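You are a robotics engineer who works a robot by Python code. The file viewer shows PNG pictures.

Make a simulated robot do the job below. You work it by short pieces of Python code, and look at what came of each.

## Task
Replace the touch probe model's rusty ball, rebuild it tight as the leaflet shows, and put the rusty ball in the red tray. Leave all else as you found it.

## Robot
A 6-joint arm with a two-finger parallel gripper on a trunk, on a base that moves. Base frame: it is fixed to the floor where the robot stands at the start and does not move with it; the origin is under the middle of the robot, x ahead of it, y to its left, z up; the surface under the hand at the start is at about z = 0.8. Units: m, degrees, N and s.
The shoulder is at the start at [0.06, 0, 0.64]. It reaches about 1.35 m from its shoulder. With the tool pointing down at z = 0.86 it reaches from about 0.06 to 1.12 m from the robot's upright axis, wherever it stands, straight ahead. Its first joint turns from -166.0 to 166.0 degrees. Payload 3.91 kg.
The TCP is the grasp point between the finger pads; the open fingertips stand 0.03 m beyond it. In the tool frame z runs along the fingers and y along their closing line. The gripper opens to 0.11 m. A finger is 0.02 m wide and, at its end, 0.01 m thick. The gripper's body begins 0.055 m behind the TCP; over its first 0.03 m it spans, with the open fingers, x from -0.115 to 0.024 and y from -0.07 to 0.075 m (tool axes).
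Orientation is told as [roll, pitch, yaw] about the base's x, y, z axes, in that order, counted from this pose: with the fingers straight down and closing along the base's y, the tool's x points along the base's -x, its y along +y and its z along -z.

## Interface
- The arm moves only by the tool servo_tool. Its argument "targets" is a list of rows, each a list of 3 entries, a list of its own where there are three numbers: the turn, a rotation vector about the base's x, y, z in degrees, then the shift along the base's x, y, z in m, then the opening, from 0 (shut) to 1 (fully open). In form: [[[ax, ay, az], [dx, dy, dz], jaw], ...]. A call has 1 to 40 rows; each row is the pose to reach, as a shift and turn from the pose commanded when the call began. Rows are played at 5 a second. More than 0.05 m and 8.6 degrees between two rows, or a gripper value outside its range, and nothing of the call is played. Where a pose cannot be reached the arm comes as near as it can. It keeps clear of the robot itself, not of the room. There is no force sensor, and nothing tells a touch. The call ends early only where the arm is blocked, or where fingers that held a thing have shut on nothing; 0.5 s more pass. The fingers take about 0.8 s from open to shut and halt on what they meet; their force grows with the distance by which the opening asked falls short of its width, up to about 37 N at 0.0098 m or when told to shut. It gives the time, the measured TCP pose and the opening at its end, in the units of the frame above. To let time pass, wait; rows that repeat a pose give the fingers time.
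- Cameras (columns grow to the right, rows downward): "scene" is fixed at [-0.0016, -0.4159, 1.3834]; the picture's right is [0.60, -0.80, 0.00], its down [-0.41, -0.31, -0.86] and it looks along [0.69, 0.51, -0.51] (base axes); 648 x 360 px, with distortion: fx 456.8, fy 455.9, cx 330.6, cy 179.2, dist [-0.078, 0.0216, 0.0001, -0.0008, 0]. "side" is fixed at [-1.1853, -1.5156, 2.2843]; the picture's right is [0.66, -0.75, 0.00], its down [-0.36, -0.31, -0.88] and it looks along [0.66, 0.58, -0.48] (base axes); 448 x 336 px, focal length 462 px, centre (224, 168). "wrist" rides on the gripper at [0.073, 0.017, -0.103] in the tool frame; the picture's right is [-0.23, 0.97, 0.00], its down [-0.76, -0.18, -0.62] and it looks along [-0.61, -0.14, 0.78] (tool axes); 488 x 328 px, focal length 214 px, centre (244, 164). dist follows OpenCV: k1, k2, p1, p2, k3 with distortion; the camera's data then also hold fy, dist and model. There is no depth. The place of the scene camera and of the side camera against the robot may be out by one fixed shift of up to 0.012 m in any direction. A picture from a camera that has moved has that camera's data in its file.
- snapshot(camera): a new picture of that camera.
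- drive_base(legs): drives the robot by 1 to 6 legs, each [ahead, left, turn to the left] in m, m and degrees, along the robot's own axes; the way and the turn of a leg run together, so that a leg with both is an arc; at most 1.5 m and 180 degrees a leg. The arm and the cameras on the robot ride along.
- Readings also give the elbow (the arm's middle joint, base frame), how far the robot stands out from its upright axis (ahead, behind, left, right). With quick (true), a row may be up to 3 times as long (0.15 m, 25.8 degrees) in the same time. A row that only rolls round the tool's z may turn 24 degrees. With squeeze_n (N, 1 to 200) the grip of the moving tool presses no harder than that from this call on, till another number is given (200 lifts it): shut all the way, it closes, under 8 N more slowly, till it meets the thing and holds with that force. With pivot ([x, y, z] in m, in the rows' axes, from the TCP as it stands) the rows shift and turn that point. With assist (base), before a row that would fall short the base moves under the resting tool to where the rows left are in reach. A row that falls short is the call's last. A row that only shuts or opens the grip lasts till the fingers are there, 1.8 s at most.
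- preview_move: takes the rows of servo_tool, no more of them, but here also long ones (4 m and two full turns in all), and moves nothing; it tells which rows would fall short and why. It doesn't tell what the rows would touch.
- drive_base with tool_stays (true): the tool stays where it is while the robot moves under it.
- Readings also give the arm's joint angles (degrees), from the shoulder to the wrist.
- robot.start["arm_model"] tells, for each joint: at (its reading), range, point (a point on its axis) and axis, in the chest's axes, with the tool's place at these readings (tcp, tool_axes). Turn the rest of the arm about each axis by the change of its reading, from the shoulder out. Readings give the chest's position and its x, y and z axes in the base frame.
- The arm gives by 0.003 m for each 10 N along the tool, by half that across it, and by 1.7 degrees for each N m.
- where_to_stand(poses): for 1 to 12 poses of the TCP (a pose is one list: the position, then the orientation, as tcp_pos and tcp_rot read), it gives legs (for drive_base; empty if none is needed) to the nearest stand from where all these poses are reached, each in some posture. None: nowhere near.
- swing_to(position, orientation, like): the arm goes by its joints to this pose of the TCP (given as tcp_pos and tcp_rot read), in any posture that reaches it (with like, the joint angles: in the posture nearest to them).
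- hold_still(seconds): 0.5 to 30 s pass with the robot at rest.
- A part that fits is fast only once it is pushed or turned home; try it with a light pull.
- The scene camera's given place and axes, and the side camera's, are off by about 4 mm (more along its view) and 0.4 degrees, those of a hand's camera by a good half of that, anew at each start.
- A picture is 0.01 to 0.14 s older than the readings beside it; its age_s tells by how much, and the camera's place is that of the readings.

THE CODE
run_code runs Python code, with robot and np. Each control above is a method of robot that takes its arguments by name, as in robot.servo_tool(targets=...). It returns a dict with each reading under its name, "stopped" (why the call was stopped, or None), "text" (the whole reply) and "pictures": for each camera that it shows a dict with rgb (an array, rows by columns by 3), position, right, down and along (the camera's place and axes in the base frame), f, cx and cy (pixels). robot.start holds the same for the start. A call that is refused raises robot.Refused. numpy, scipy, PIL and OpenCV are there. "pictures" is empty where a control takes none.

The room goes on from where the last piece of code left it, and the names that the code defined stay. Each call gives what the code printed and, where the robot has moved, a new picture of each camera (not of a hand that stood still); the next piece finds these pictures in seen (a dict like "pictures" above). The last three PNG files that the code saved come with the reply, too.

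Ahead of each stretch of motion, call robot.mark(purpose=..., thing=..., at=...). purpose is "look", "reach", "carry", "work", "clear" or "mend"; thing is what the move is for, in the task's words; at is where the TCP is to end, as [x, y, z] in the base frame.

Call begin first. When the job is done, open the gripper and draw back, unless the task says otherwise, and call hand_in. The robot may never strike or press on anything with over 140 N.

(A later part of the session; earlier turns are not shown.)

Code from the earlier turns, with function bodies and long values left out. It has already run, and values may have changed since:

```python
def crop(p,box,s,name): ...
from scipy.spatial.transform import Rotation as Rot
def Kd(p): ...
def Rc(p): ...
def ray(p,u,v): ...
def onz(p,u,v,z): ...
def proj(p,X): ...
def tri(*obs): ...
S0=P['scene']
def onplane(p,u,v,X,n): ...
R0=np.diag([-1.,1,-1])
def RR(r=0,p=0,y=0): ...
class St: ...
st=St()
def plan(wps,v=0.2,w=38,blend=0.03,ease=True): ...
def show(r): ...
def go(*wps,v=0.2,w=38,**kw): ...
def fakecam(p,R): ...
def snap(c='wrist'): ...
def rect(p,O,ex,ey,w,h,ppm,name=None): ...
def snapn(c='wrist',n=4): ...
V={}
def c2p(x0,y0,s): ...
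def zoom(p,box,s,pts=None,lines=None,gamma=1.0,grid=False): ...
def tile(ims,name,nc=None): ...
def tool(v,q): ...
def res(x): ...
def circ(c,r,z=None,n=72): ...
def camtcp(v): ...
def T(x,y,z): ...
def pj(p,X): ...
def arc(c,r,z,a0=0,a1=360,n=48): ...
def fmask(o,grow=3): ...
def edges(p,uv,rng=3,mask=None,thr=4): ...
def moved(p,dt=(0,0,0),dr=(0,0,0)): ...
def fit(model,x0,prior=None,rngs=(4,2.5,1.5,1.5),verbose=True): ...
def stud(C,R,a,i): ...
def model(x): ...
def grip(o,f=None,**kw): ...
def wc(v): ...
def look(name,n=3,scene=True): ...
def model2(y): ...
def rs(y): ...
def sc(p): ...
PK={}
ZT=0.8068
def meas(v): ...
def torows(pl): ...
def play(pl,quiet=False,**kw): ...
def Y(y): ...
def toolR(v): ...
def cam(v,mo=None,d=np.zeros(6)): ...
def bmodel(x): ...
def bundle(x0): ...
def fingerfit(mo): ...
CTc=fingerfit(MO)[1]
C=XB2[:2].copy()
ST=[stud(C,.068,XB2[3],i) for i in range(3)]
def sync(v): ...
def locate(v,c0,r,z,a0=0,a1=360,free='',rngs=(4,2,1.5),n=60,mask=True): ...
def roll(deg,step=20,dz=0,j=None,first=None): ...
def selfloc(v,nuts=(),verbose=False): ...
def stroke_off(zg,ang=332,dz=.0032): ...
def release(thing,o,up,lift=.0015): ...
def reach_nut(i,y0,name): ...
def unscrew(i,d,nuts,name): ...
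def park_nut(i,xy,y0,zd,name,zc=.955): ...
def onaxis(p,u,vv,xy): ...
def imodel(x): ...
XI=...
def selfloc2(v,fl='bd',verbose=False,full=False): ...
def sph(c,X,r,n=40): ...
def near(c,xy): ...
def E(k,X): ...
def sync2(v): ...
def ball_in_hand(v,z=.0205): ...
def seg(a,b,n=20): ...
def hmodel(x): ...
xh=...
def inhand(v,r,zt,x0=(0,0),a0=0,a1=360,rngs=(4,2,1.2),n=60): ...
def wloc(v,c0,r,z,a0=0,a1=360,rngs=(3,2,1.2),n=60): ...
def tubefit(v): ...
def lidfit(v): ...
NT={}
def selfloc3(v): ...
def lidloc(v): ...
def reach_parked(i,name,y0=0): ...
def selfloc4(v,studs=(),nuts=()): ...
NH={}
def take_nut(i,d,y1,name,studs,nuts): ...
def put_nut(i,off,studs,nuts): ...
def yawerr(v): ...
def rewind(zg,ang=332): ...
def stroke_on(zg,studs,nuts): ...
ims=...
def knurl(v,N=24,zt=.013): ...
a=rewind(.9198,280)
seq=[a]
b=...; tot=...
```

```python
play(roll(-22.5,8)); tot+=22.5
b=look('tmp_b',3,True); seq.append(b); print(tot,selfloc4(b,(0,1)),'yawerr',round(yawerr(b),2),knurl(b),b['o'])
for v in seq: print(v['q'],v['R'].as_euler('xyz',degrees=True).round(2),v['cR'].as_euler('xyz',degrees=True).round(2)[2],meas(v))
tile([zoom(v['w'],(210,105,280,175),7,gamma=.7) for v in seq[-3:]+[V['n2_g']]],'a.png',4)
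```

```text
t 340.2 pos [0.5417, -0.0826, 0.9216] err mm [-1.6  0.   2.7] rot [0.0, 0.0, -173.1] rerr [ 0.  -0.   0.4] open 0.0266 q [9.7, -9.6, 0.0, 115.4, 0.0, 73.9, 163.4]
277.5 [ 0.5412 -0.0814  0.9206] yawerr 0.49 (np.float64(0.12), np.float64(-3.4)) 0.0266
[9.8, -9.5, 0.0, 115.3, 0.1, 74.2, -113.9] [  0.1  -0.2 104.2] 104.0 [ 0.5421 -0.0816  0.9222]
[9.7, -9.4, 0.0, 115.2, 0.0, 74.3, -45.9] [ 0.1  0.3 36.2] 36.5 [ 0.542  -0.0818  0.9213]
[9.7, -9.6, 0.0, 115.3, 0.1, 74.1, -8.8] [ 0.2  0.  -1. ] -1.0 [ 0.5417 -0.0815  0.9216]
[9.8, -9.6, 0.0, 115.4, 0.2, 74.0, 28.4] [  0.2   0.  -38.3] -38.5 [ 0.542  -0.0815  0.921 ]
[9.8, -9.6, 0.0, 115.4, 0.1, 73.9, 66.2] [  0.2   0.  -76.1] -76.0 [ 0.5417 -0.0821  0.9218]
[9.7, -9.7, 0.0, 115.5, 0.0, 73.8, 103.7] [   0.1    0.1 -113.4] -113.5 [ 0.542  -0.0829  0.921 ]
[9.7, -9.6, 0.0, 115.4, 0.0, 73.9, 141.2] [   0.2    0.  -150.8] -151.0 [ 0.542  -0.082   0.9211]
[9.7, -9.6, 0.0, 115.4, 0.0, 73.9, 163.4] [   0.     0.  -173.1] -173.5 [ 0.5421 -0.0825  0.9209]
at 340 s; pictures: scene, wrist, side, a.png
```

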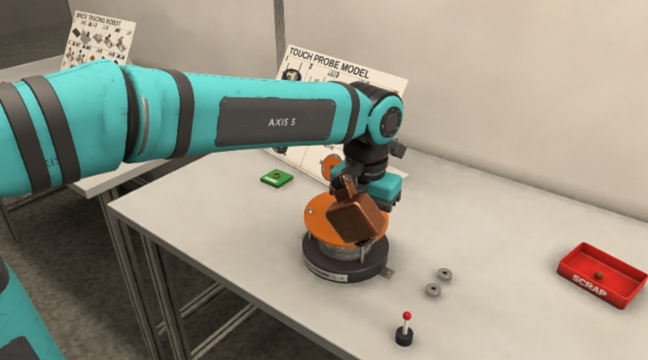

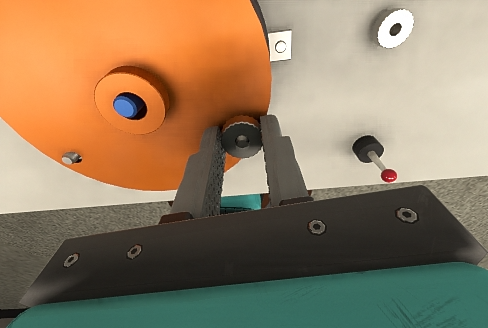

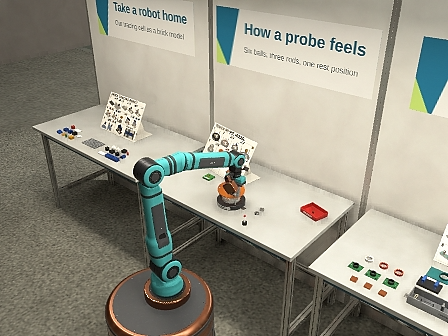

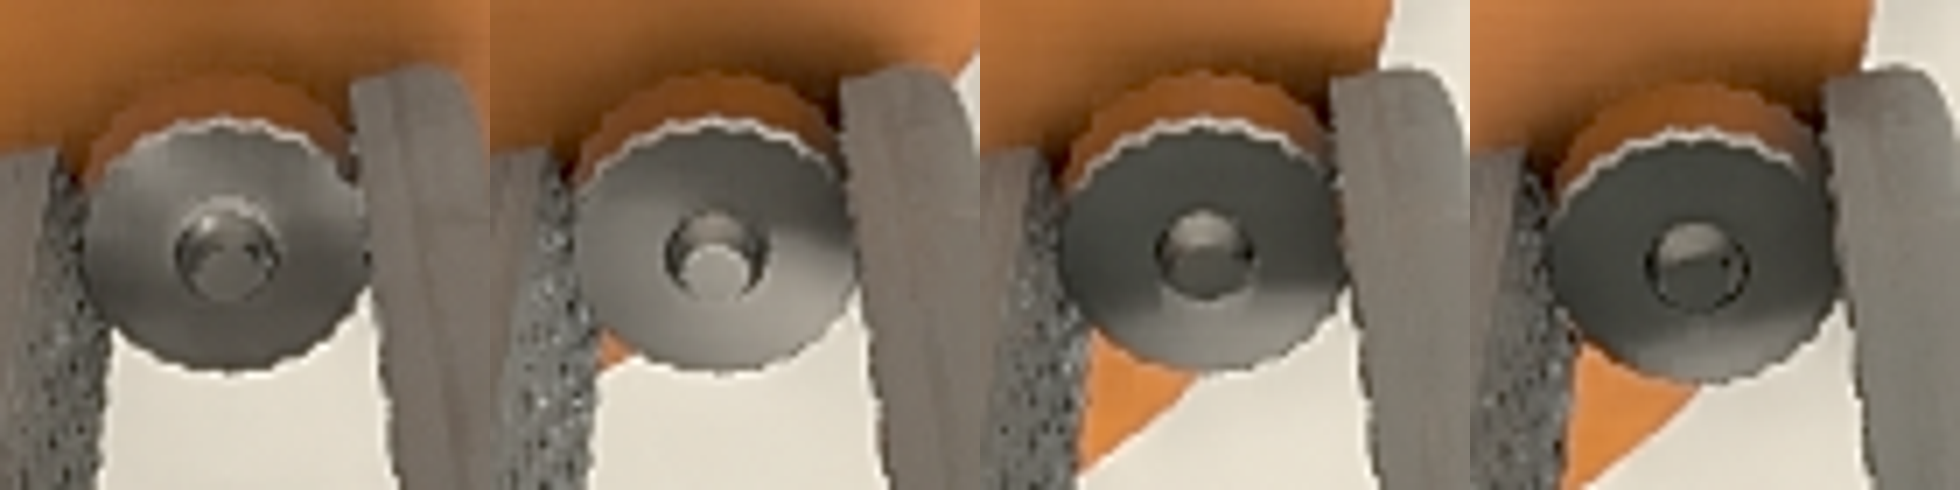

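```python
a=rewind(.9186,90); print(meas(a),yawerr(a),knurl(a))
seq=[a]; t2=0
for stp in(7.5,7.5,7.5,7.5,7.5,7.5):
    play(roll(-stp,8),quiet=True); t2+=stp
    b=look('tmp_b',3,False); seq.append(b); print(t2,meas(b),'yawerr',round(yawerr(b),2),knurl(b),b['o'])
    if yawerr(b)>1.0 or abs((knurl(b)[1]-knurl(seq[-2])[1]+7.5)%15-7.5)>4.5: break
tile([zoom(v['w'],(210,105,280,175),6,gamma=.7) for v in seq],'a.png',4)
```

```text
[ 0.542  -0.0815  0.9201] 0.20289509593632368 (np.float64(0.3), np.float64(-3.7))
7.5 [ 0.5414 -0.0814  0.921 ] yawerr 0.9 (np.float64(0.31), np.float64(-3.6)) 0.0264
15.0 [ 0.5414 -0.0828  0.9204] yawerr 0.86 (np.float64(0.28), np.float64(5.0)) 0.0268
at 344 s; pictures: scene, wrist, side, a.png
```

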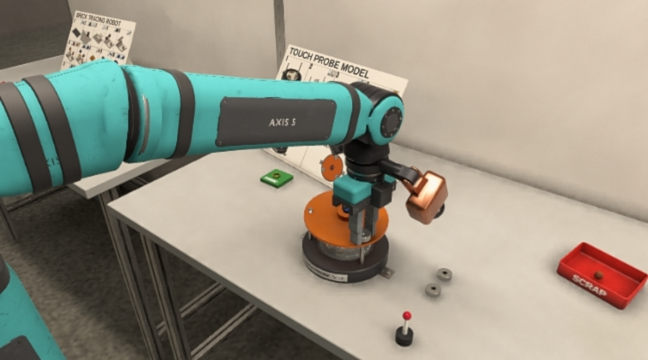

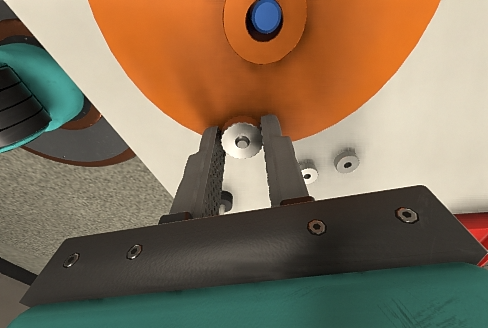

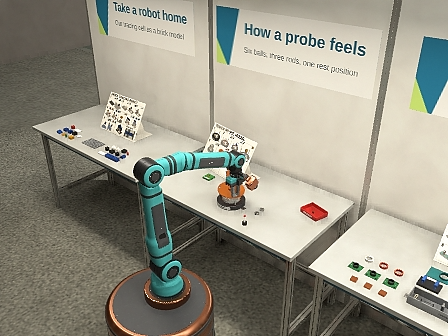

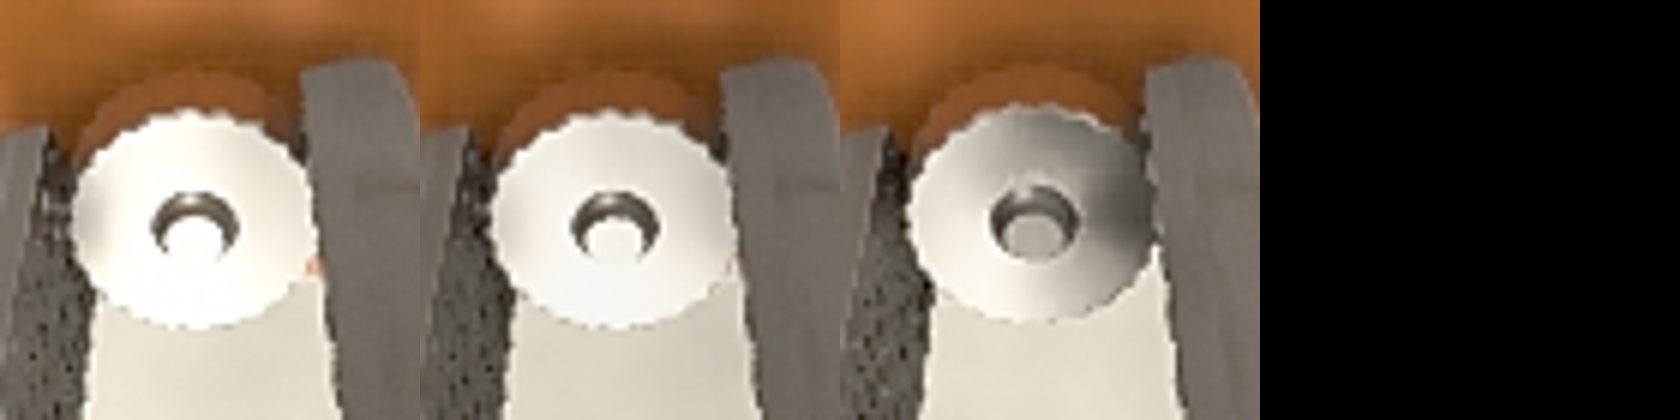

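```python
def let_go_nut(name):
    robot.mark(purpose='clear',thing=name,at=[*st.p[:2],.955]); grip(.038,quiet=True)
let_go_nut('first nut')
v=look('n2_done'); selfloc4(v,(0,1)); print('nut',wloc(v,ST[2],.0134,.9078)-ST[2])
d=reach_parked(0,'second nut',-98.5)
assert np.abs(d).max()<.004
off=take_nut(0,d,164,'second nut',(1,),(2,))
```

```text
nut [-0.0008 -0.0005]
t 349.3 pos [0.6306, -0.2117, 0.8344] err mm [-0.6 -0.6  3.7] rot [-0.1, -0.3, -0.2] rerr [-0.1 -0.3 -0.2] open 0.0407 q [20.4, 4.0, 0.0, 110.7, 0.1, 64.9, -20.4]
[ 0.6303 -0.2117  0.8337] [0.0009 0.0016]
t 349.9 pos [0.6297, -0.2105, 0.8331] err mm [-0.7 -0.5  2.4] rot [0.0, -0.2, -0.2] rerr [-0.  -0.2 -0.2] open 0.0265 q [20.3, 3.9, 0.0, 110.8, 0.1, 64.9, -20.3]
[ 0.6301 -0.2102  0.8336] 0.014549642745000035 [0.0012 0.0004] [0.0009 0.0004]
t 355.1 pos [0.6439, -0.0217, 0.9405] err mm [-1.5  1.4  1.9] rot [0.0, 0.2, 163.7] rerr [-0.06 -0.19 -0.3 ] open 0.0265 q [2.2, -0.7, 0.0, 104.5, 0.0, 76.0, -165.8]
[ 0.6442 -0.0223  0.9406] [ 0.6454 -0.0207  0.9425] err [0.     0.0024 0.0039] [0.0008 0.0003] [0.001  0.0002] nut bottom rel. stud top [0.0028 0.0008 0.0053]
at 355 s; pictures: scene, wrist, side
```

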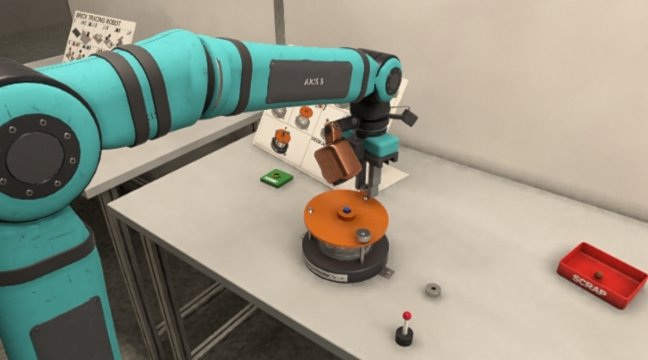

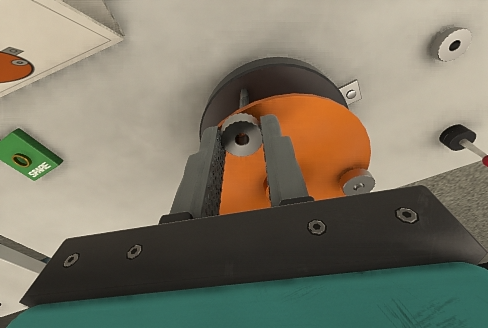

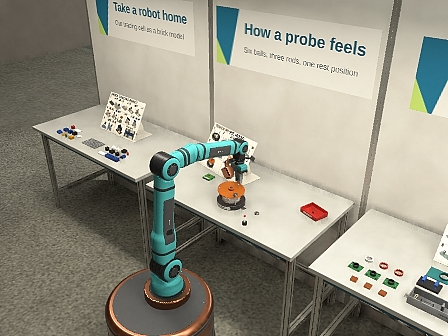

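```python
print('lid now',lidloc(V['n2_done']),lidloc(V['n2_h2']))
def selfloc5(v,studs=(),nuts=(),parked=(),lid=True,dbg=False):
    def m(d):
        c=cam(v,None,d[:6]); f=lambda X:(v['c'],pj(c,X),v['m']); a=near(c,C)
        o=[f(arc(ST[i],.0134,.9078)) for i in nuts]+[f(arc(ST[i],XI[0],XI[1],n=30)) for i in studs]+[f(arc(NT[i],.0134,NT[i][2])) for i in parked]
        if np.linalg.norm(c['position'][:2]-C)>.11: o+=[f(arc(C,.085,ZT+.0005,a-45,a+45,80))]
        x=xh; cs,sn=np.cos(x[2]),np.sin(x[2]); Q=[x[:2]+x[3]*np.array([cs*a-sn*b,sn*a+cs*b]) for a,b in((-1,-1),(1,-1),(1,1),(-1,1))]
        for i in range(4):
            a_,b_=Q[i],Q[(i+1)%4]; z=x[4] if ((a_+b_)/2-x[:2])@(c['position'][:2]-a_)>0 else x[5]
            if (np.r_[a_,z]-c['position'])@c['along']>.05: o.append(f(seg(np.r_[a_,z],np.r_[b_,z])))
        o+=[f(arc(d[6:8],.08,.8947,n=200)),f(arc(d[6:8],.0176,.9059))]
        return o
    toolR(v); d,sd=fit(m,np.r_[np.zeros(6),C],lambda d:np.r_[d[:6]/.0006,(d[6:]-C)/.0006],rngs=(2,1.5,1.2),verbose=dbg)
    v['cc']=cam(v,None,d[:6]); v['ps']=v['pm']+d[:3]
    if dbg: print(d,sd); return zoom(v['w'],(0,20,488,230),3.4,lines=[uv for _,uv,_ in m(d)])
    return v['ps']
i1=selfloc5(V['n0_last_b'],(2,),(),(2,),dbg=True); i2=selfloc5(V['n0_h2'],(),(2,),(1,),dbg=True)
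print(V['n0_last_b']['ps'],V['n0_h2']['ps'],V['n0_h2']['ps']-st.p)
print(inhand(V['n0_last_b'],.0134,.012))
tile([i1,i2],'a.png',1)
```

```text
lid now [ 0.577  -0.0174  0.0059] [ 0.5746 -0.0224  0.0003]
n [0, 45, 80, 20, 0, 9, 20, 63, 11] med [None, 0.23, 0.14, 0.11, None, 0.42, 0.05, 0.18, 0.35]
[ 0.0004  0.0002  0.0001 -0.0004  0.      0.0005  0.5754 -0.0226] [0.0001 0.0001 0.0001 0.0004 0.0006 0.0003 0.0001 0.0001]
n [30, 34, 80, 20, 8, 15, 20, 48, 9] med [0.56, 0.53, 0.14, 0.12, 0.25, 0.27, 0.09, 0.28, 0.57]
[ 0.0009  0.0013  0.0007 -0.0008  0.0001 -0.0004  0.5756 -0.0224] [0.0001 0.0001 0.0001 0.0004 0.0006 0.0003 0.0001 0.0001]
[ 0.6431 -0.022   0.9268] [ 0.6451 -0.021   0.9413] [-0.0003  0.0021  0.0027]
[-0.0003  0.0001]
at 355 s; pictures: a.png
```

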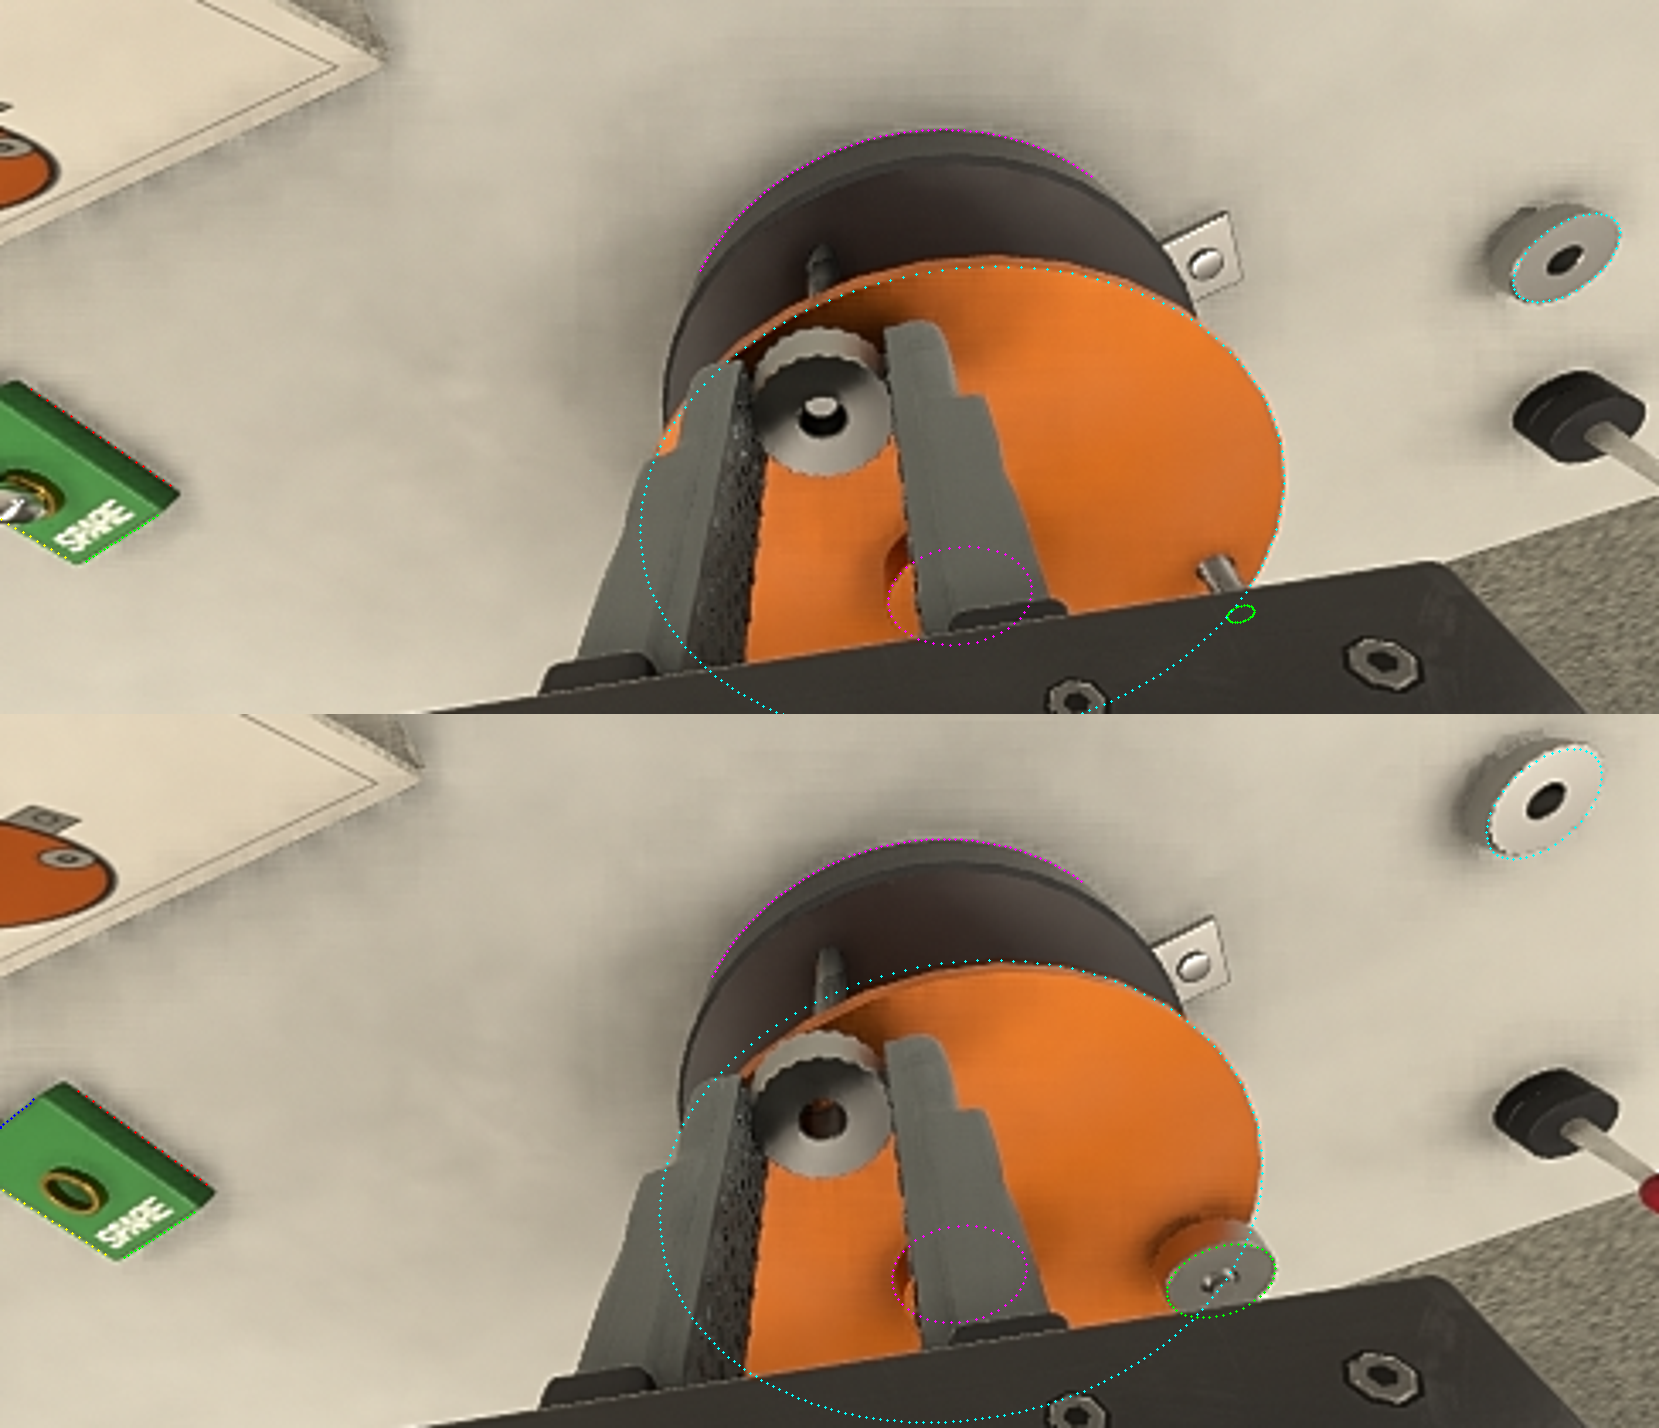

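```python
def lidtilt(v,c=None,verbose=False):
    c=c or cam(v); u2=(ST[2]-C)/.068; piv=np.r_[C+u2*.054,.8912]; ax=np.r_[-u2[1],u2[0],0]; best=None
    def m(x):
        M=Rot.from_rotvec(ax*x[0]+np.r_[u2,0]*x[3]).as_matrix(); f=lambda X:(v['c'],pj(c,(X-piv)@M.T+piv+[x[1],x[2],0]),v['m'])
        return [f(arc(C,.08,.8947,n=200)),f(arc(C,.0176,.9059))]
    for t0 in np.radians([0,1,2,3,4,5]):
        x,sd=fit(m,[t0,0,0,0],lambda x:np.r_[x[1:3]/.001,x[3]/.004],rngs=(2.5,1.5,1.2),verbose=False)
        sc_=0
        for p_,uv,mk in m(x):
            Ee,nn,ok=edges(p_,uv,1.5,mk,thr=8); sc_+=(ok&(np.abs(((Ee-uv)*nn).sum(1))<.5)).sum()
        if best is None or sc_>best[0]: best=(sc_,x)
    return best[0],np.degrees(best[1][[0,3]]).round(2),(best[1][1:3]*1000).round(1)
print(lidtilt(V['n0_h2'],V['n0_h2']['cc']),lidtilt(V['n2_done']),lidtilt(V['n2_s2']),lidtilt(ims[-1]),lidtilt(seq[0]))
tile([zoom(V[k]['s'],(295,185,400,270),8.5,gamma=.85) for k in('n0_last_b','n0_h2')],'a.png')
zoom(V['n2_done']['w'],(60,0,460,180),4).save('b.png')
```

```text
(np.int64(59), array([ 4.41, -0.23]), array([0.4, 0. ])) (np.int64(83), array([ 6.03, -0.46]), array([-0.7, -0.7])) (np.int64(138), array([ 0.31, -0.07]), array([-0.5, -0.9])) (np.int64(90), array([ 0.4 , -0.18]), array([-0.8,  0.1])) (np.int64(94), array([ 6.26, -0.66]), array([-0.3, -0.2]))
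Traceback (most recent call last):
  File "code86", line 15, in <module>
    tile([zoom(V[k]['s'],(295,185,400,270),8.5,gamma=.85) for k in('n0_last_b','n0_h2')],'a.png')
          ~~~~^^^^^^^^^^^^^^^^^^^^^^^^^^^^^^^^^^^^^^^^^^^
  File "code8", line 5, in zoom
    if gamma!=1: a=(255*(a/255.)**gamma).astype(np.uint8)
                         ~^~~~~
TypeError: unsupported operand type(s) for /: 'NoneType' and 'float'
at 355 s; pictures: none, as the robot has not moved
```

```python
tile([zoom(V[k]['s'],(295,185,400,270),8.5,gamma=.85) for k in('n2_s2','n0_h2')],'a.png')
u2=(ST[2]-C)/.068; piv=np.r_[C+u2*.054,.8912]; ax=np.r_[-u2[1],u2[0],0]
def tl_(X,deg): return (X-piv)@Rot.from_rotvec(ax*np.radians(deg)).as_matrix().T+piv
v=V['n0_h2']
zoom(v['w'],(180,50,400,220),6,lines=[pj(v['cc'],tl_(arc(C,.08,.8947,n=200),a)) for a in(4.4,6)]).save('b.png')
v=V['n2_done']
zoom(v['w'],(60,0,460,180),4,lines=[pj(cam(v),tl_(arc(C,.08,.8947,n=200),a)) for a in(4.4,6)]).save('c.png')
print(tl_(np.array([[*ST[0],.8955],[*ST[0],.8912],[*C,.9059],[*C,.8912],[*(C+u2*.0546),.8955],[*(C+u2*.05),.8955]]),6))
```

```text
[[ 0.643  -0.0228  0.9047]
 [ 0.6432 -0.0224  0.9004]
 [ 0.5746 -0.0241  0.9115]
 [ 0.5753 -0.0228  0.8968]
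 [ 0.5483 -0.0704  0.8954]
 [ 0.5506 -0.0664  0.8959]]
at 355 s; pictures: a.png, b.png, c.png
```

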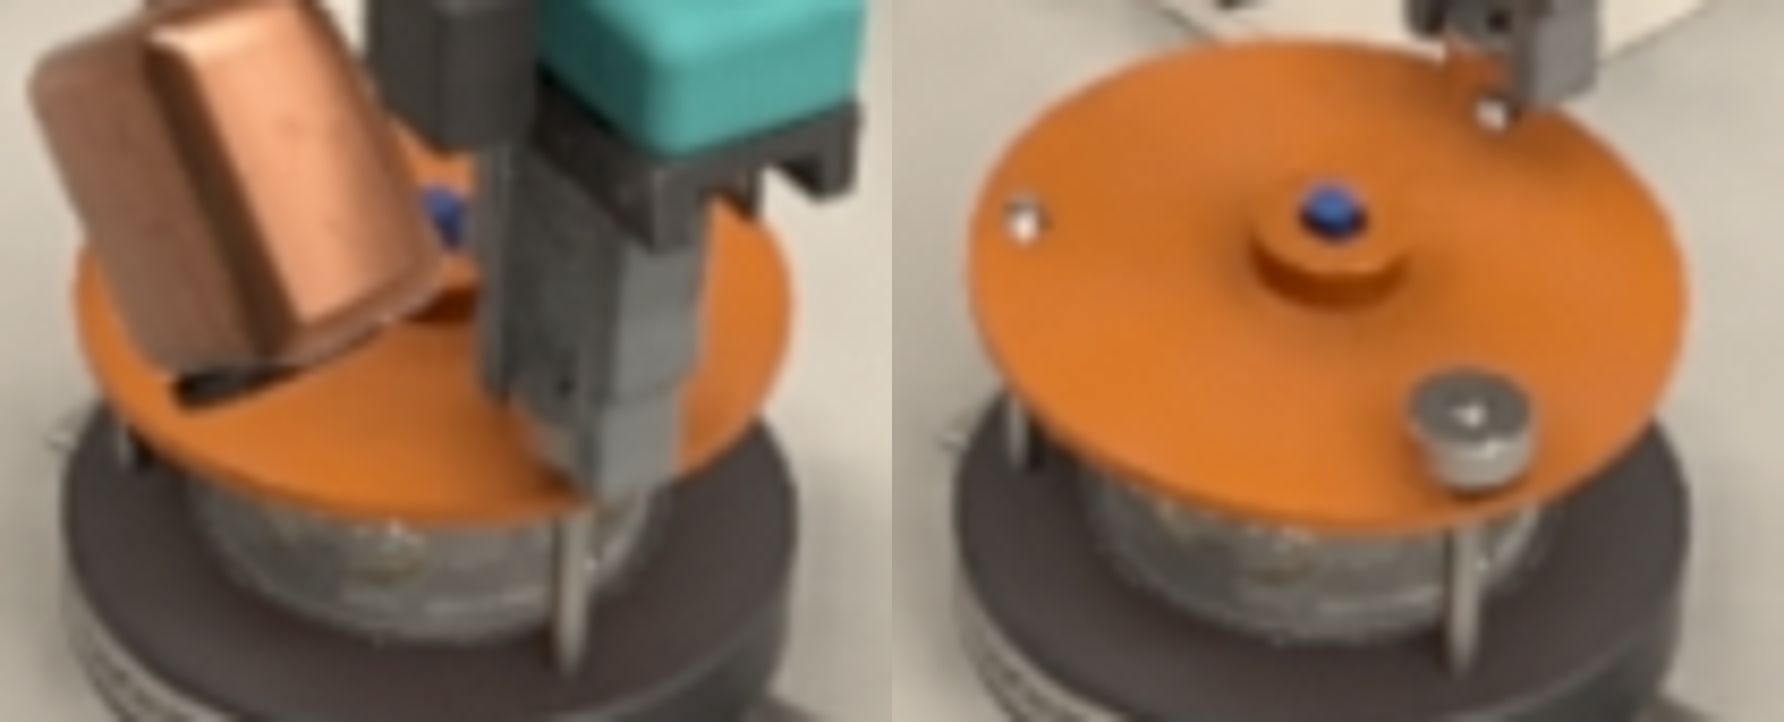

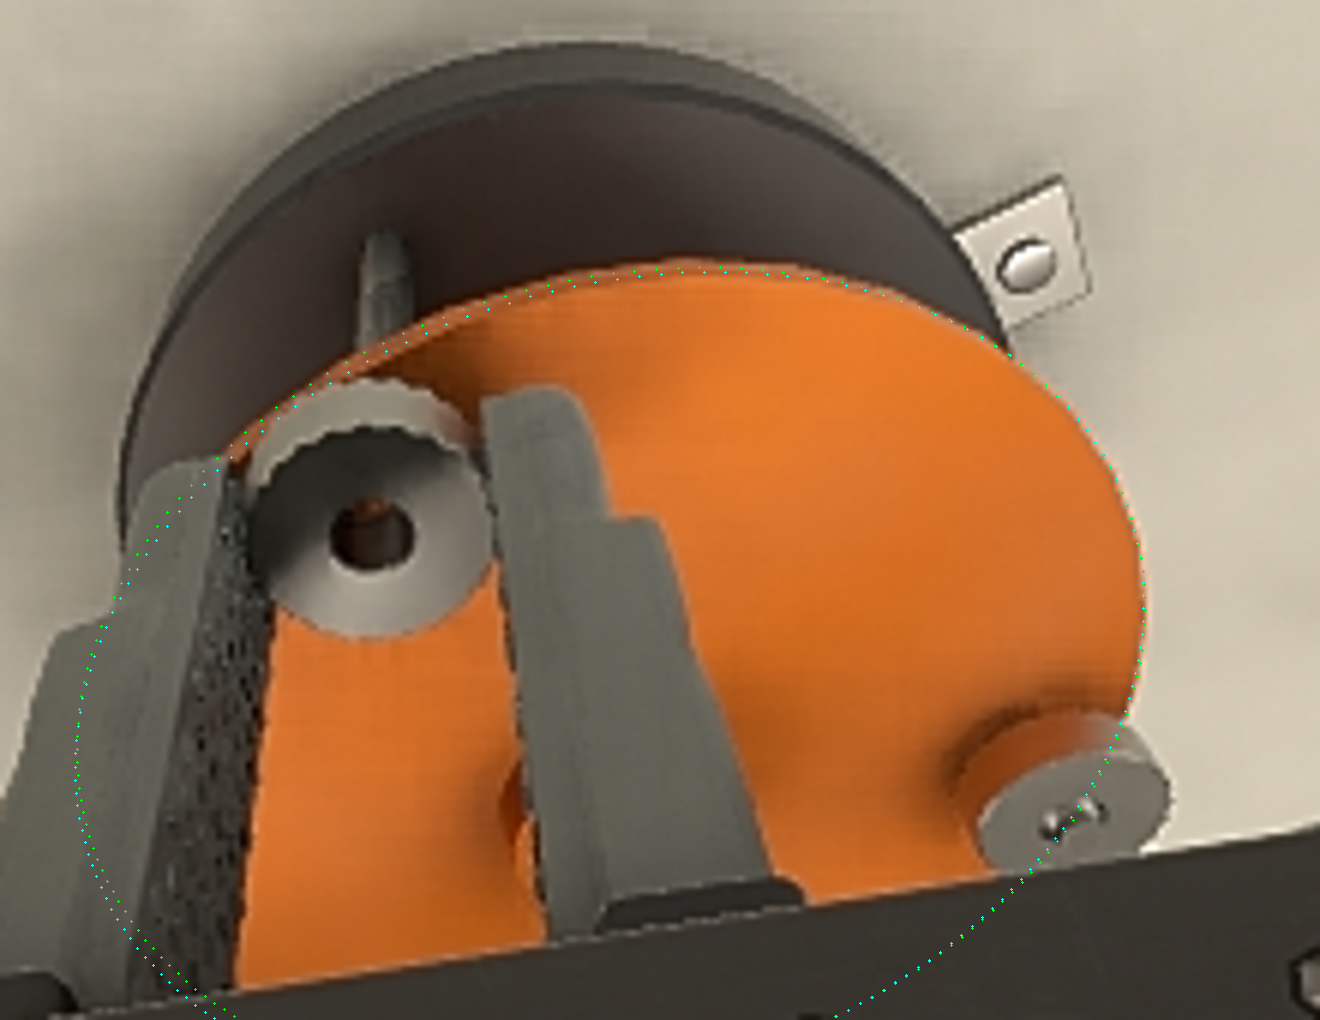

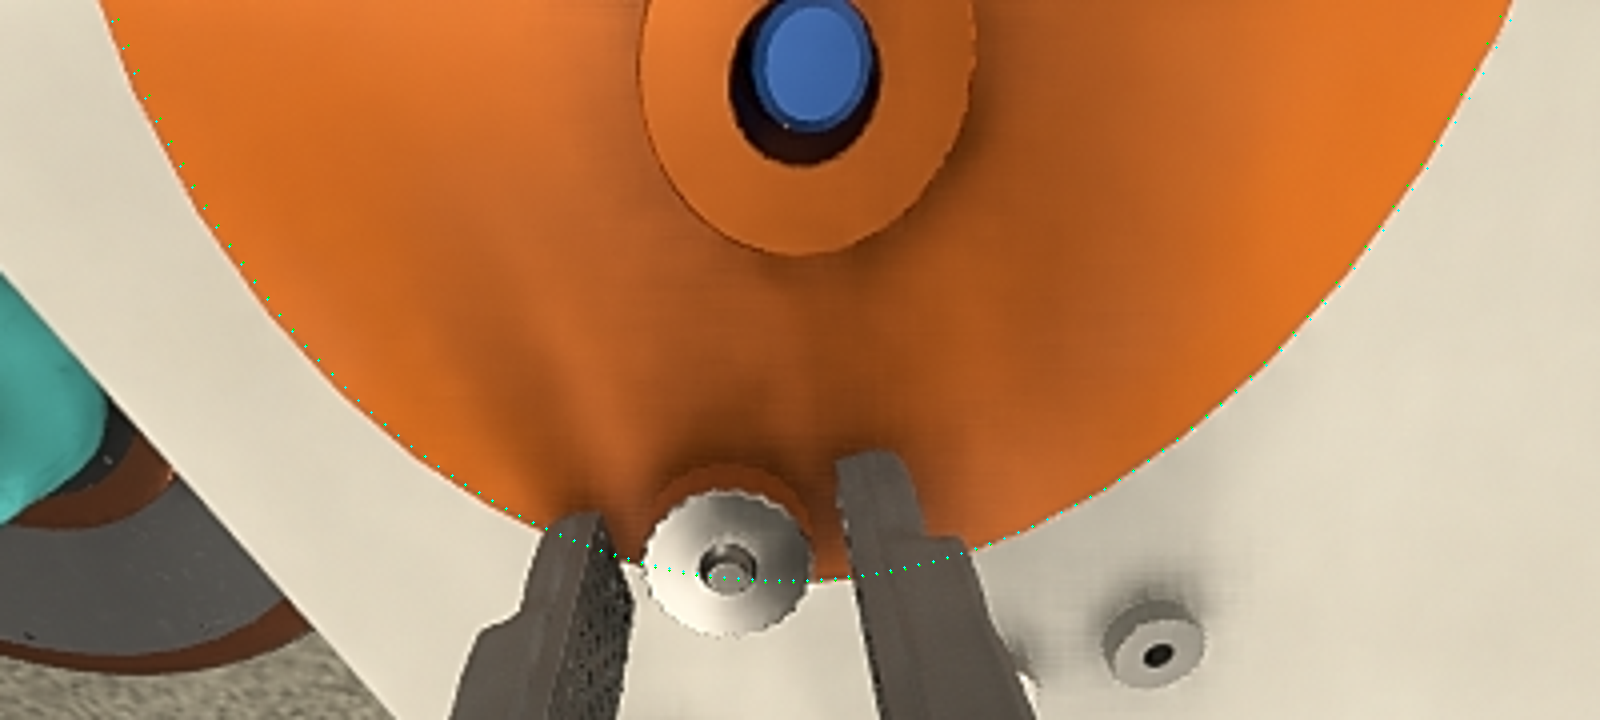

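```python
st.e=np.array([-.0017,.0003,.0018]); xy=(.67,-.22); p=st.p.copy()
robot.mark(purpose='mend',thing='second nut',at=[*xy,.833])
go((np.r_[p[:2],.953],None,None,.06),(T(xy[0],xy[1],.945),Y(60),None),(T(*xy,.86),Y(4),None),(T(*xy,.843),Y(0),None,.08),(T(*xy,.8318),None,None,.025),w=42)
v=look('n0_down2'); PK['n0']=meas(v); print(PK['n0'],meas(v)-st.p)
assert v['o']>.02
p0=st.p.copy(); play([(p0+[0,0,.001],st.R,st.j),(p0+[0,0,.001],st.R,.038/.11)],quiet=True)
robot.mark(purpose='mend',thing='first nut',at=[*ST[2],.922])
st.e=np.array([-.0016,.0011,.0019]); mid=p0[:2]*.75+ST[2]*.25
go((p0+[0,0,.03],None,None,.1),(T(*mid,.955),Y(-50),None),(T(*ST[2],.955),Y(-112),None),(T(*ST[2],.938),Y(-120),None,.05),(T(*ST[2],.9222),None,None,.04),w=42)
v=look('n2_m'); print(meas(v),inhand(v,.0134,meas(v)[2]-.9072),lidtilt(v))
```

```text
t 360.4 pos [0.6696, -0.2186, 0.8327] err mm [-2.1  1.7  2.7] rot [0.0, 0.1, 0.0] rerr [0.  0.1 0. ] open 0.0265 q [19.9, 7.7, 0.0, 106.3, 0.1, 66.0, -19.9]
[ 0.6698 -0.2185  0.8329] [-0.0019  0.0018  0.0029]
t 366.5 pos [0.5431, -0.0818, 0.9224] err mm [-0.4  0.9  2.1] rot [-0.2, -0.1, -119.9] rerr [0.01 0.22 0.1 ] open 0.0385 q [9.6, -9.4, 0.0, 115.1, -0.1, 74.3, 110.4]
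[ 0.543  -0.0822  0.9223] [-0.0007 -0.0004] (np.int64(102), array([ 6.76, -0.63]), array([-0.6, -1.2]))
at 367 s; pictures: scene, wrist, side
```

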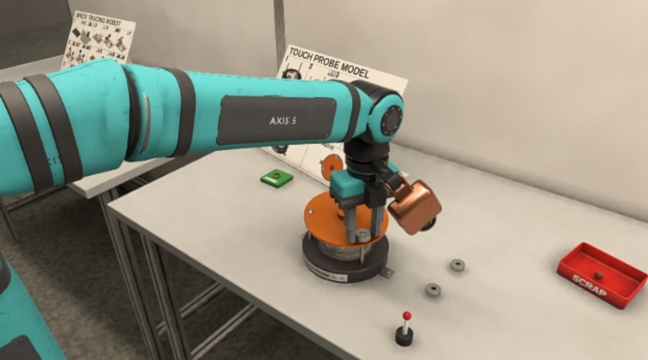

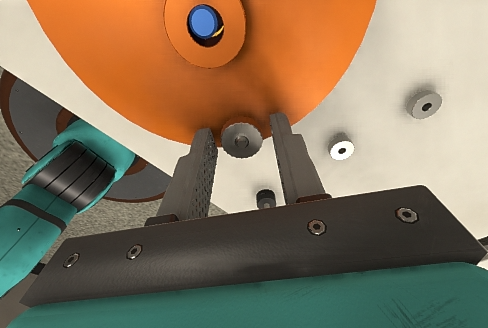

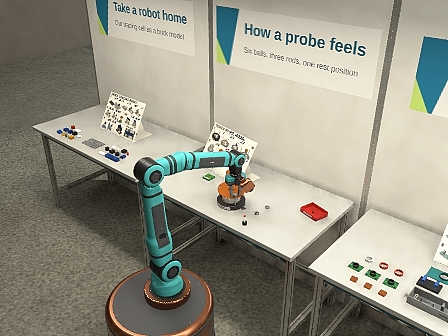

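```python
def rimz(s,a0=60,a1=170,z0=(.8947,.899,.903,.908)):
    """height of the lid's left/far rim in the scene picture"""
    p_=dict(s); p_.pop('_g',None); c=sc(S0); best=None
    for z in z0:
        x,_=fit(lambda x:[(p_,pj(c,arc(C,.08,x[0],a0,a1,50)),None)],[z],rngs=(2,1.5,1),verbose=False)
        uv=pj(c,arc(C,.08,x[0],a0,a1,50)); Ee,nn,ok=edges(p_,uv,1.5,None,thr=15); n=(ok&(np.abs(((Ee-uv)*nn).sum(1))<.6)).sum()
        if best is None or n>best[0]: best=(int(n),round(float(x[0]),4))
    return best
for k in('a1','n2_s2','n0_h2','n2_m'): print(k,rimz(V[k]['s'],60,105))
p=st.p+[-.0005,-.0002,-.0007]
play([(p,st.R,st.j),(p,st.R,0)],squeeze_n=200)
a=look('tmp_a'); print(knurl(a)); tot=0; seq=[a]
for stp in(120,45,45,30,30):
    play(roll(stp,15,dz=.00125*stp/360),quiet=True); tot+=stp
    b=look('tmp_b'); seq.append(b); rz=rimz(b['s'],60,105); print(tot,meas(b),knurl(b),rz,lidtilt(b))
    if rz[0]>30 and rz[1]<rimz(V['n2_s2']['s'],60,105)[1]+.0004: break
tile([zoom(v['s'],(295,185,400,270),5.5,gamma=.85) for v in seq],'a.png',3)
```

```text
a1 (44, 0.8943)
n2_s2 (0, 0.8942)
n0_h2 (49, 0.9076)
n2_m (49, 0.9076)
t 367.7 pos [0.5426, -0.0816, 0.9223] err mm [-0.4  1.3  2.7] rot [-0.3, -0.2, -119.9] rerr [-0.02  0.36  0.1 ] open 0.0262 q [9.6, -9.4, 0.0, 115.1, -0.1, 74.4, 110.3]
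(np.float64(0.18), np.float64(-1.3))
120 [ 0.541  -0.0821  0.9218] (np.float64(0.15), np.float64(-1.2)) (46, 0.8995) (np.int64(80), array([2.54, 0.15]), array([-1.2, -0.9]))
165 [ 0.5414 -0.0823  0.9223] (np.float64(0.16), np.float64(0.0)) (50, 0.8959) (np.int64(59), array([0.7 , 0.08]), array([-0.8, -0.4]))
210 [ 0.542  -0.0827  0.9218] (np.float64(0.16), np.float64(0.6)) (50, 0.8944) (np.int64(70), array([ 0.02, -0.39]), array([-0.7, -0.2]))
at 373 s; pictures: scene, wrist, side, a.png
```

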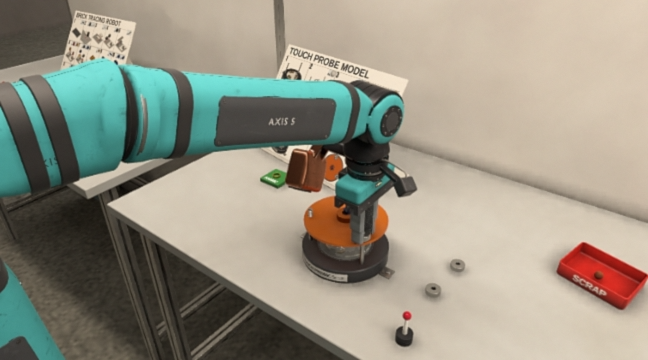

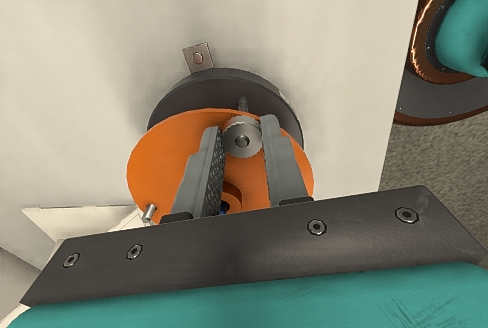

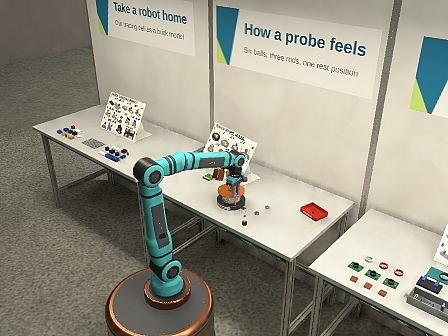

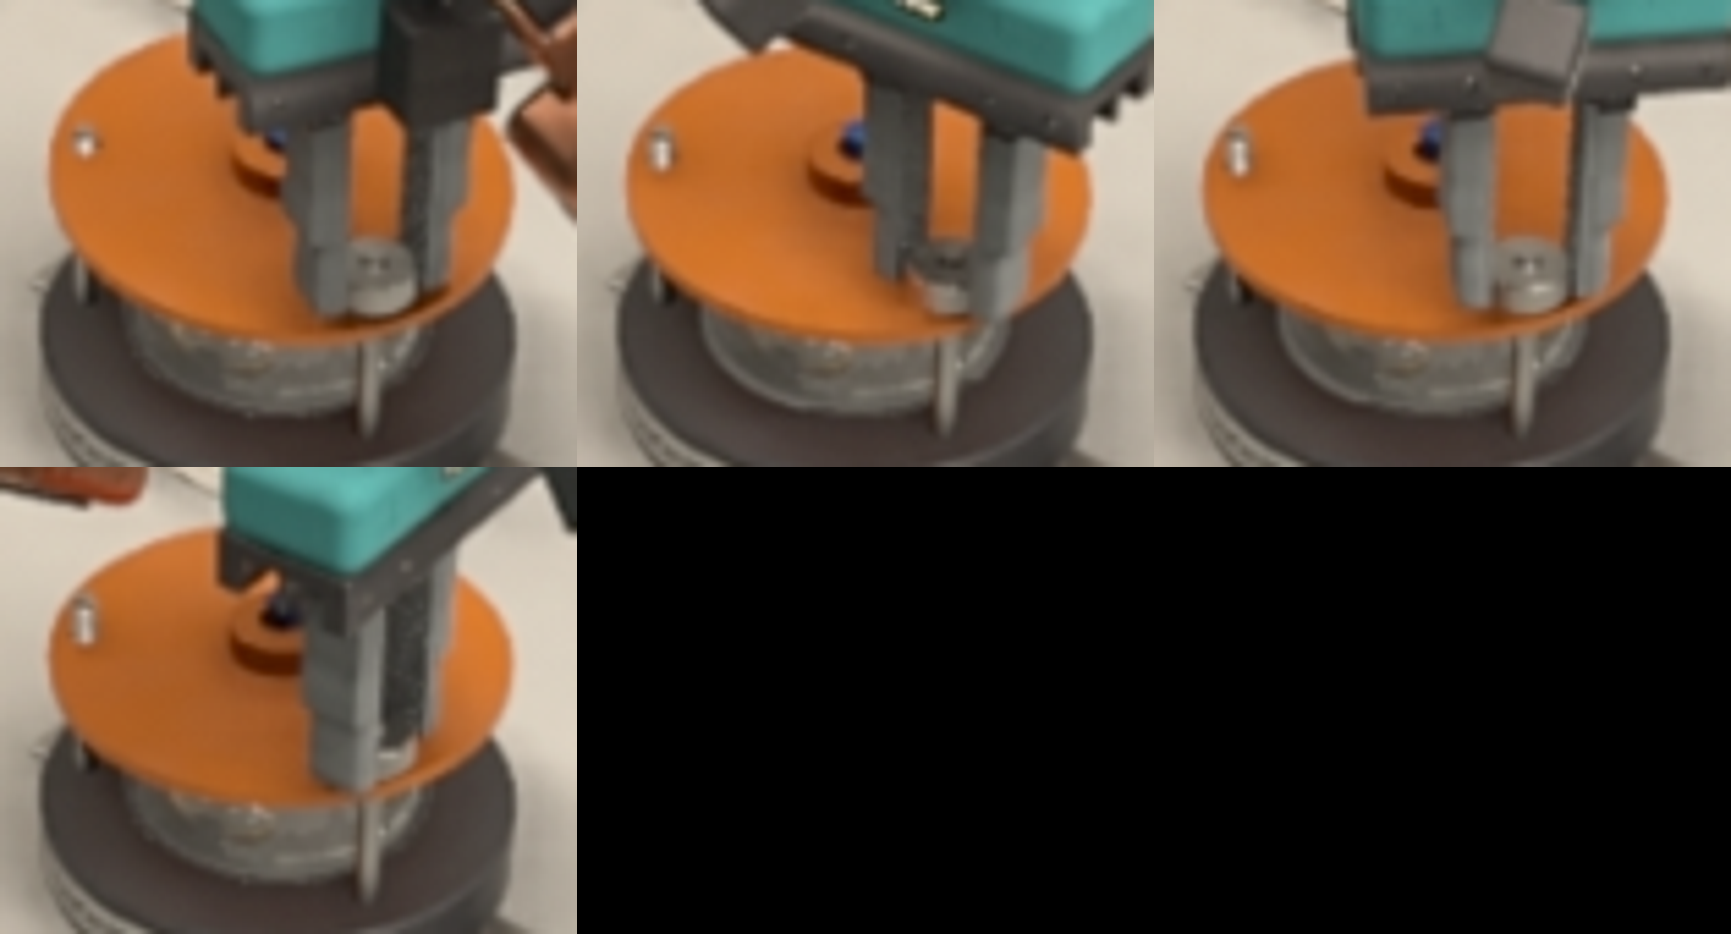

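```python
let_go_nut('first nut')
d=reach_parked(0,'second nut',90)
assert np.abs(d).max()<.004
print('rim',rimz(V['n0_pb']['s'],200,290,(.8947,)),rimz(V['a1']['s'],200,290,(.8947,)))
off=take_nut(0,d,166,'second nut',(1,),(2,))
v=V['n0_h2']; i2=selfloc5(v,(),(2,),(1,),dbg=True); i2.save('b.png')
def nutoff(v,i): return (v['ps']+toolR(v).as_matrix()@R0@np.r_[NH[i][1],NH[i][0]+.0123])-np.r_[ST[i],.9104]
print(v['ps'],v['ps']-st.p,nutoff(v,0),rimz(v['s'],60,105))
```

```text
t 377.9 pos [0.6695, -0.2181, 0.833] err mm [-2.2  0.7  2.3] rot [0.0, 0.1, 0.0] rerr [0.  0.1 0. ] open 0.0381 q [19.6, 7.7, 0.0, 106.3, 0.0, 65.9, -19.7]
[ 0.6701 -0.2168  0.8333] [ 0.0009 -0.0025]
rim (41, 0.8903) (43, 0.8903)
t 378.5 pos [0.6696, -0.2196, 0.8321] err mm [-1.4  0.9  1.4] rot [0.1, 0.2, 0.1] rerr [0.1 0.2 0.1] open 0.0264 q [19.8, 7.8, 0.0, 106.2, 0.1, 66.0, -19.8]
[ 0.6696 -0.2183  0.8328] 0.013740867055000106 [0.0015 0.0001] [0.0012 0.0003]
t 384.3 pos [0.643, -0.0221, 0.9415] err mm [-2.4  1.   2.9] rot [0.1, -0.3, 165.7] rerr [-0.02  0.32 -0.3 ] open 0.0264 q [2.1, -0.7, 0.0, 104.4, 0.0, 76.5, -167.8]
[ 0.6425 -0.0218  0.9417] [ 0.6414 -0.0208  0.9409] err [-0.004   0.0023  0.0023] [ 0.001 -0.   ] [0.0008 0.0002] nut bottom rel. stud top [-0.0014  0.0008  0.0044]
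n [29, 42, 80, 20, 0, 10, 20, 75, 4] med [0.5, 0.4, 0.17, 0.11, None, 0.36, 0.24, 0.34, 0.43]
[ 0.0007  0.001   0.0001 -0.0004 -0.0005  0.0003  0.5766 -0.0224] [0.0001 0.0001 0.0001 0.0004 0.0006 0.0003 0.0001 0.0001]
[ 0.6433 -0.0207  0.9418] [-0.0021  0.0024  0.0032] [0.0005 0.0009 0.0054] (50, 0.8943)
at 384 s; pictures: scene, wrist, side, b.png
```

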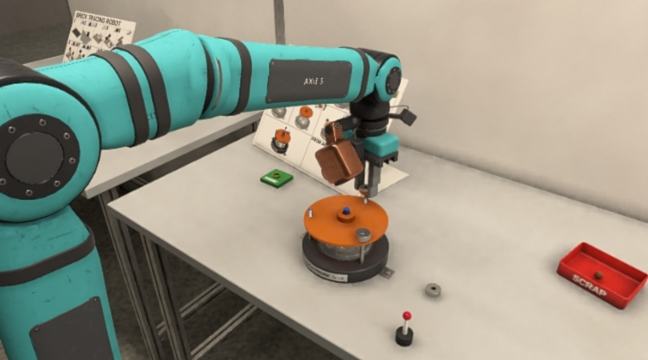

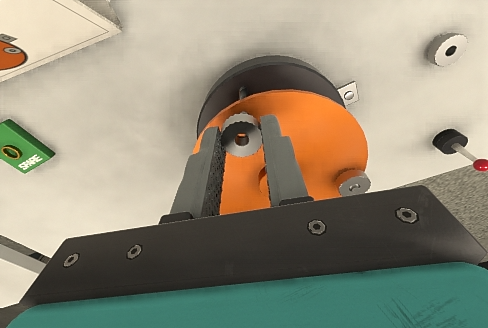

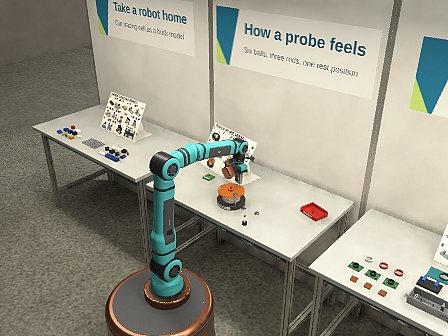

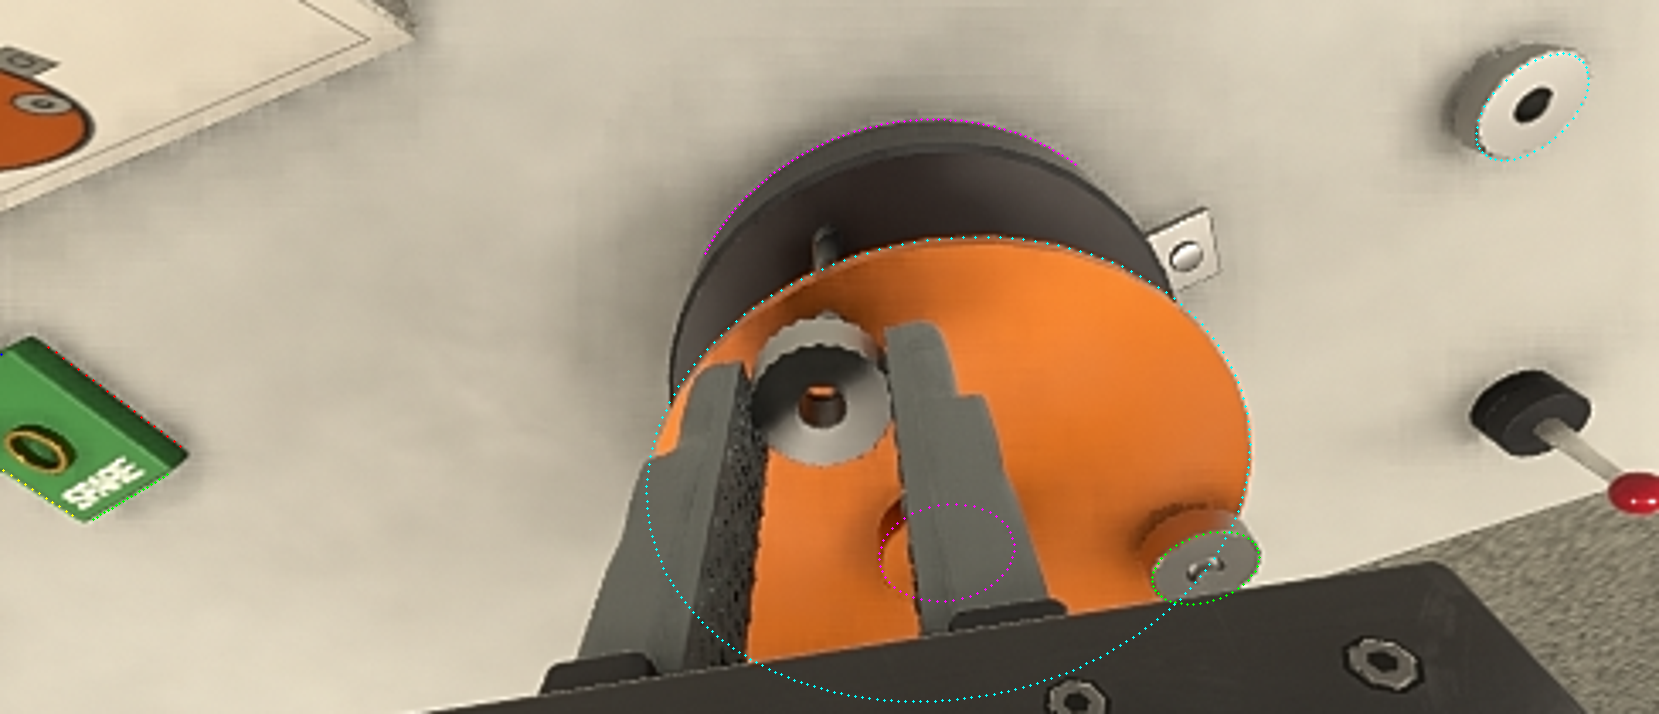

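```python
def put_nut(i,off,loc):
    p=st.p+[-off[0]*.75,-off[1]*.75,0]
    go((p+[0,0,-.002],None,None,.01),(p+[0,0,-off[2]-.0035],None,None,.014))
    v=look('n%d_i2'%i); ps=loc(v); zb=ps[2]-NH[i][0]-.0123; print(ps,'err',ps-st.p,'bottom',zb,nutoff(v,i))
    ims=[v]
    if zb<.9085:
        go((np.r_[st.p[:2],.8995+NH[i][0]+.0123-.0019-.0015],None,None,.014))
        v=look('n%d_s2'%i); ps=loc(v); zb=ps[2]-NH[i][0]-.0123; print(ps,'err',ps-st.p,'bottom',zb,nutoff(v,i)); ims.append(v)
    tile([zoom(v['w'],(210,105,280,175),7,gamma=.7) for v in ims+[V['n2_s2']]],'a.png')
loc0=lambda v: selfloc5(v,(),(2,),(1,))
put_nut(0,np.array([.0008,.001,.0054]),loc0)
```

```text
t 385.8 pos [0.6425, -0.0226, 0.9324] err mm [-2.3  1.2  2.7] rot [0.0, -0.3, 165.7] rerr [ 0.07  0.29 -0.3 ] open 0.0264 q [2.4, -0.6, 0.0, 105.3, 0.1, 75.5, -168.1]
[ 0.6428 -0.0225  0.9326] err [-0.002   0.0013  0.0029] bottom 0.906548242146776 [ 0.     -0.0008 -0.0039]
t 386.9 pos [0.643, -0.0218, 0.925] err mm [-1.8  2.   2.9] rot [0.1, -0.4, 165.6] rerr [ 0.    0.41 -0.4 ] open 0.0264 q [2.3, -0.5, 0.0, 105.8, 0.0, 74.9, -167.9]
[ 0.6428 -0.0217  0.9258] err [-0.002   0.0021  0.0037] bottom 0.899795057669359 [ 0.     -0.0001 -0.0106]
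at 387 s; pictures: scene, wrist, side, a.png
```

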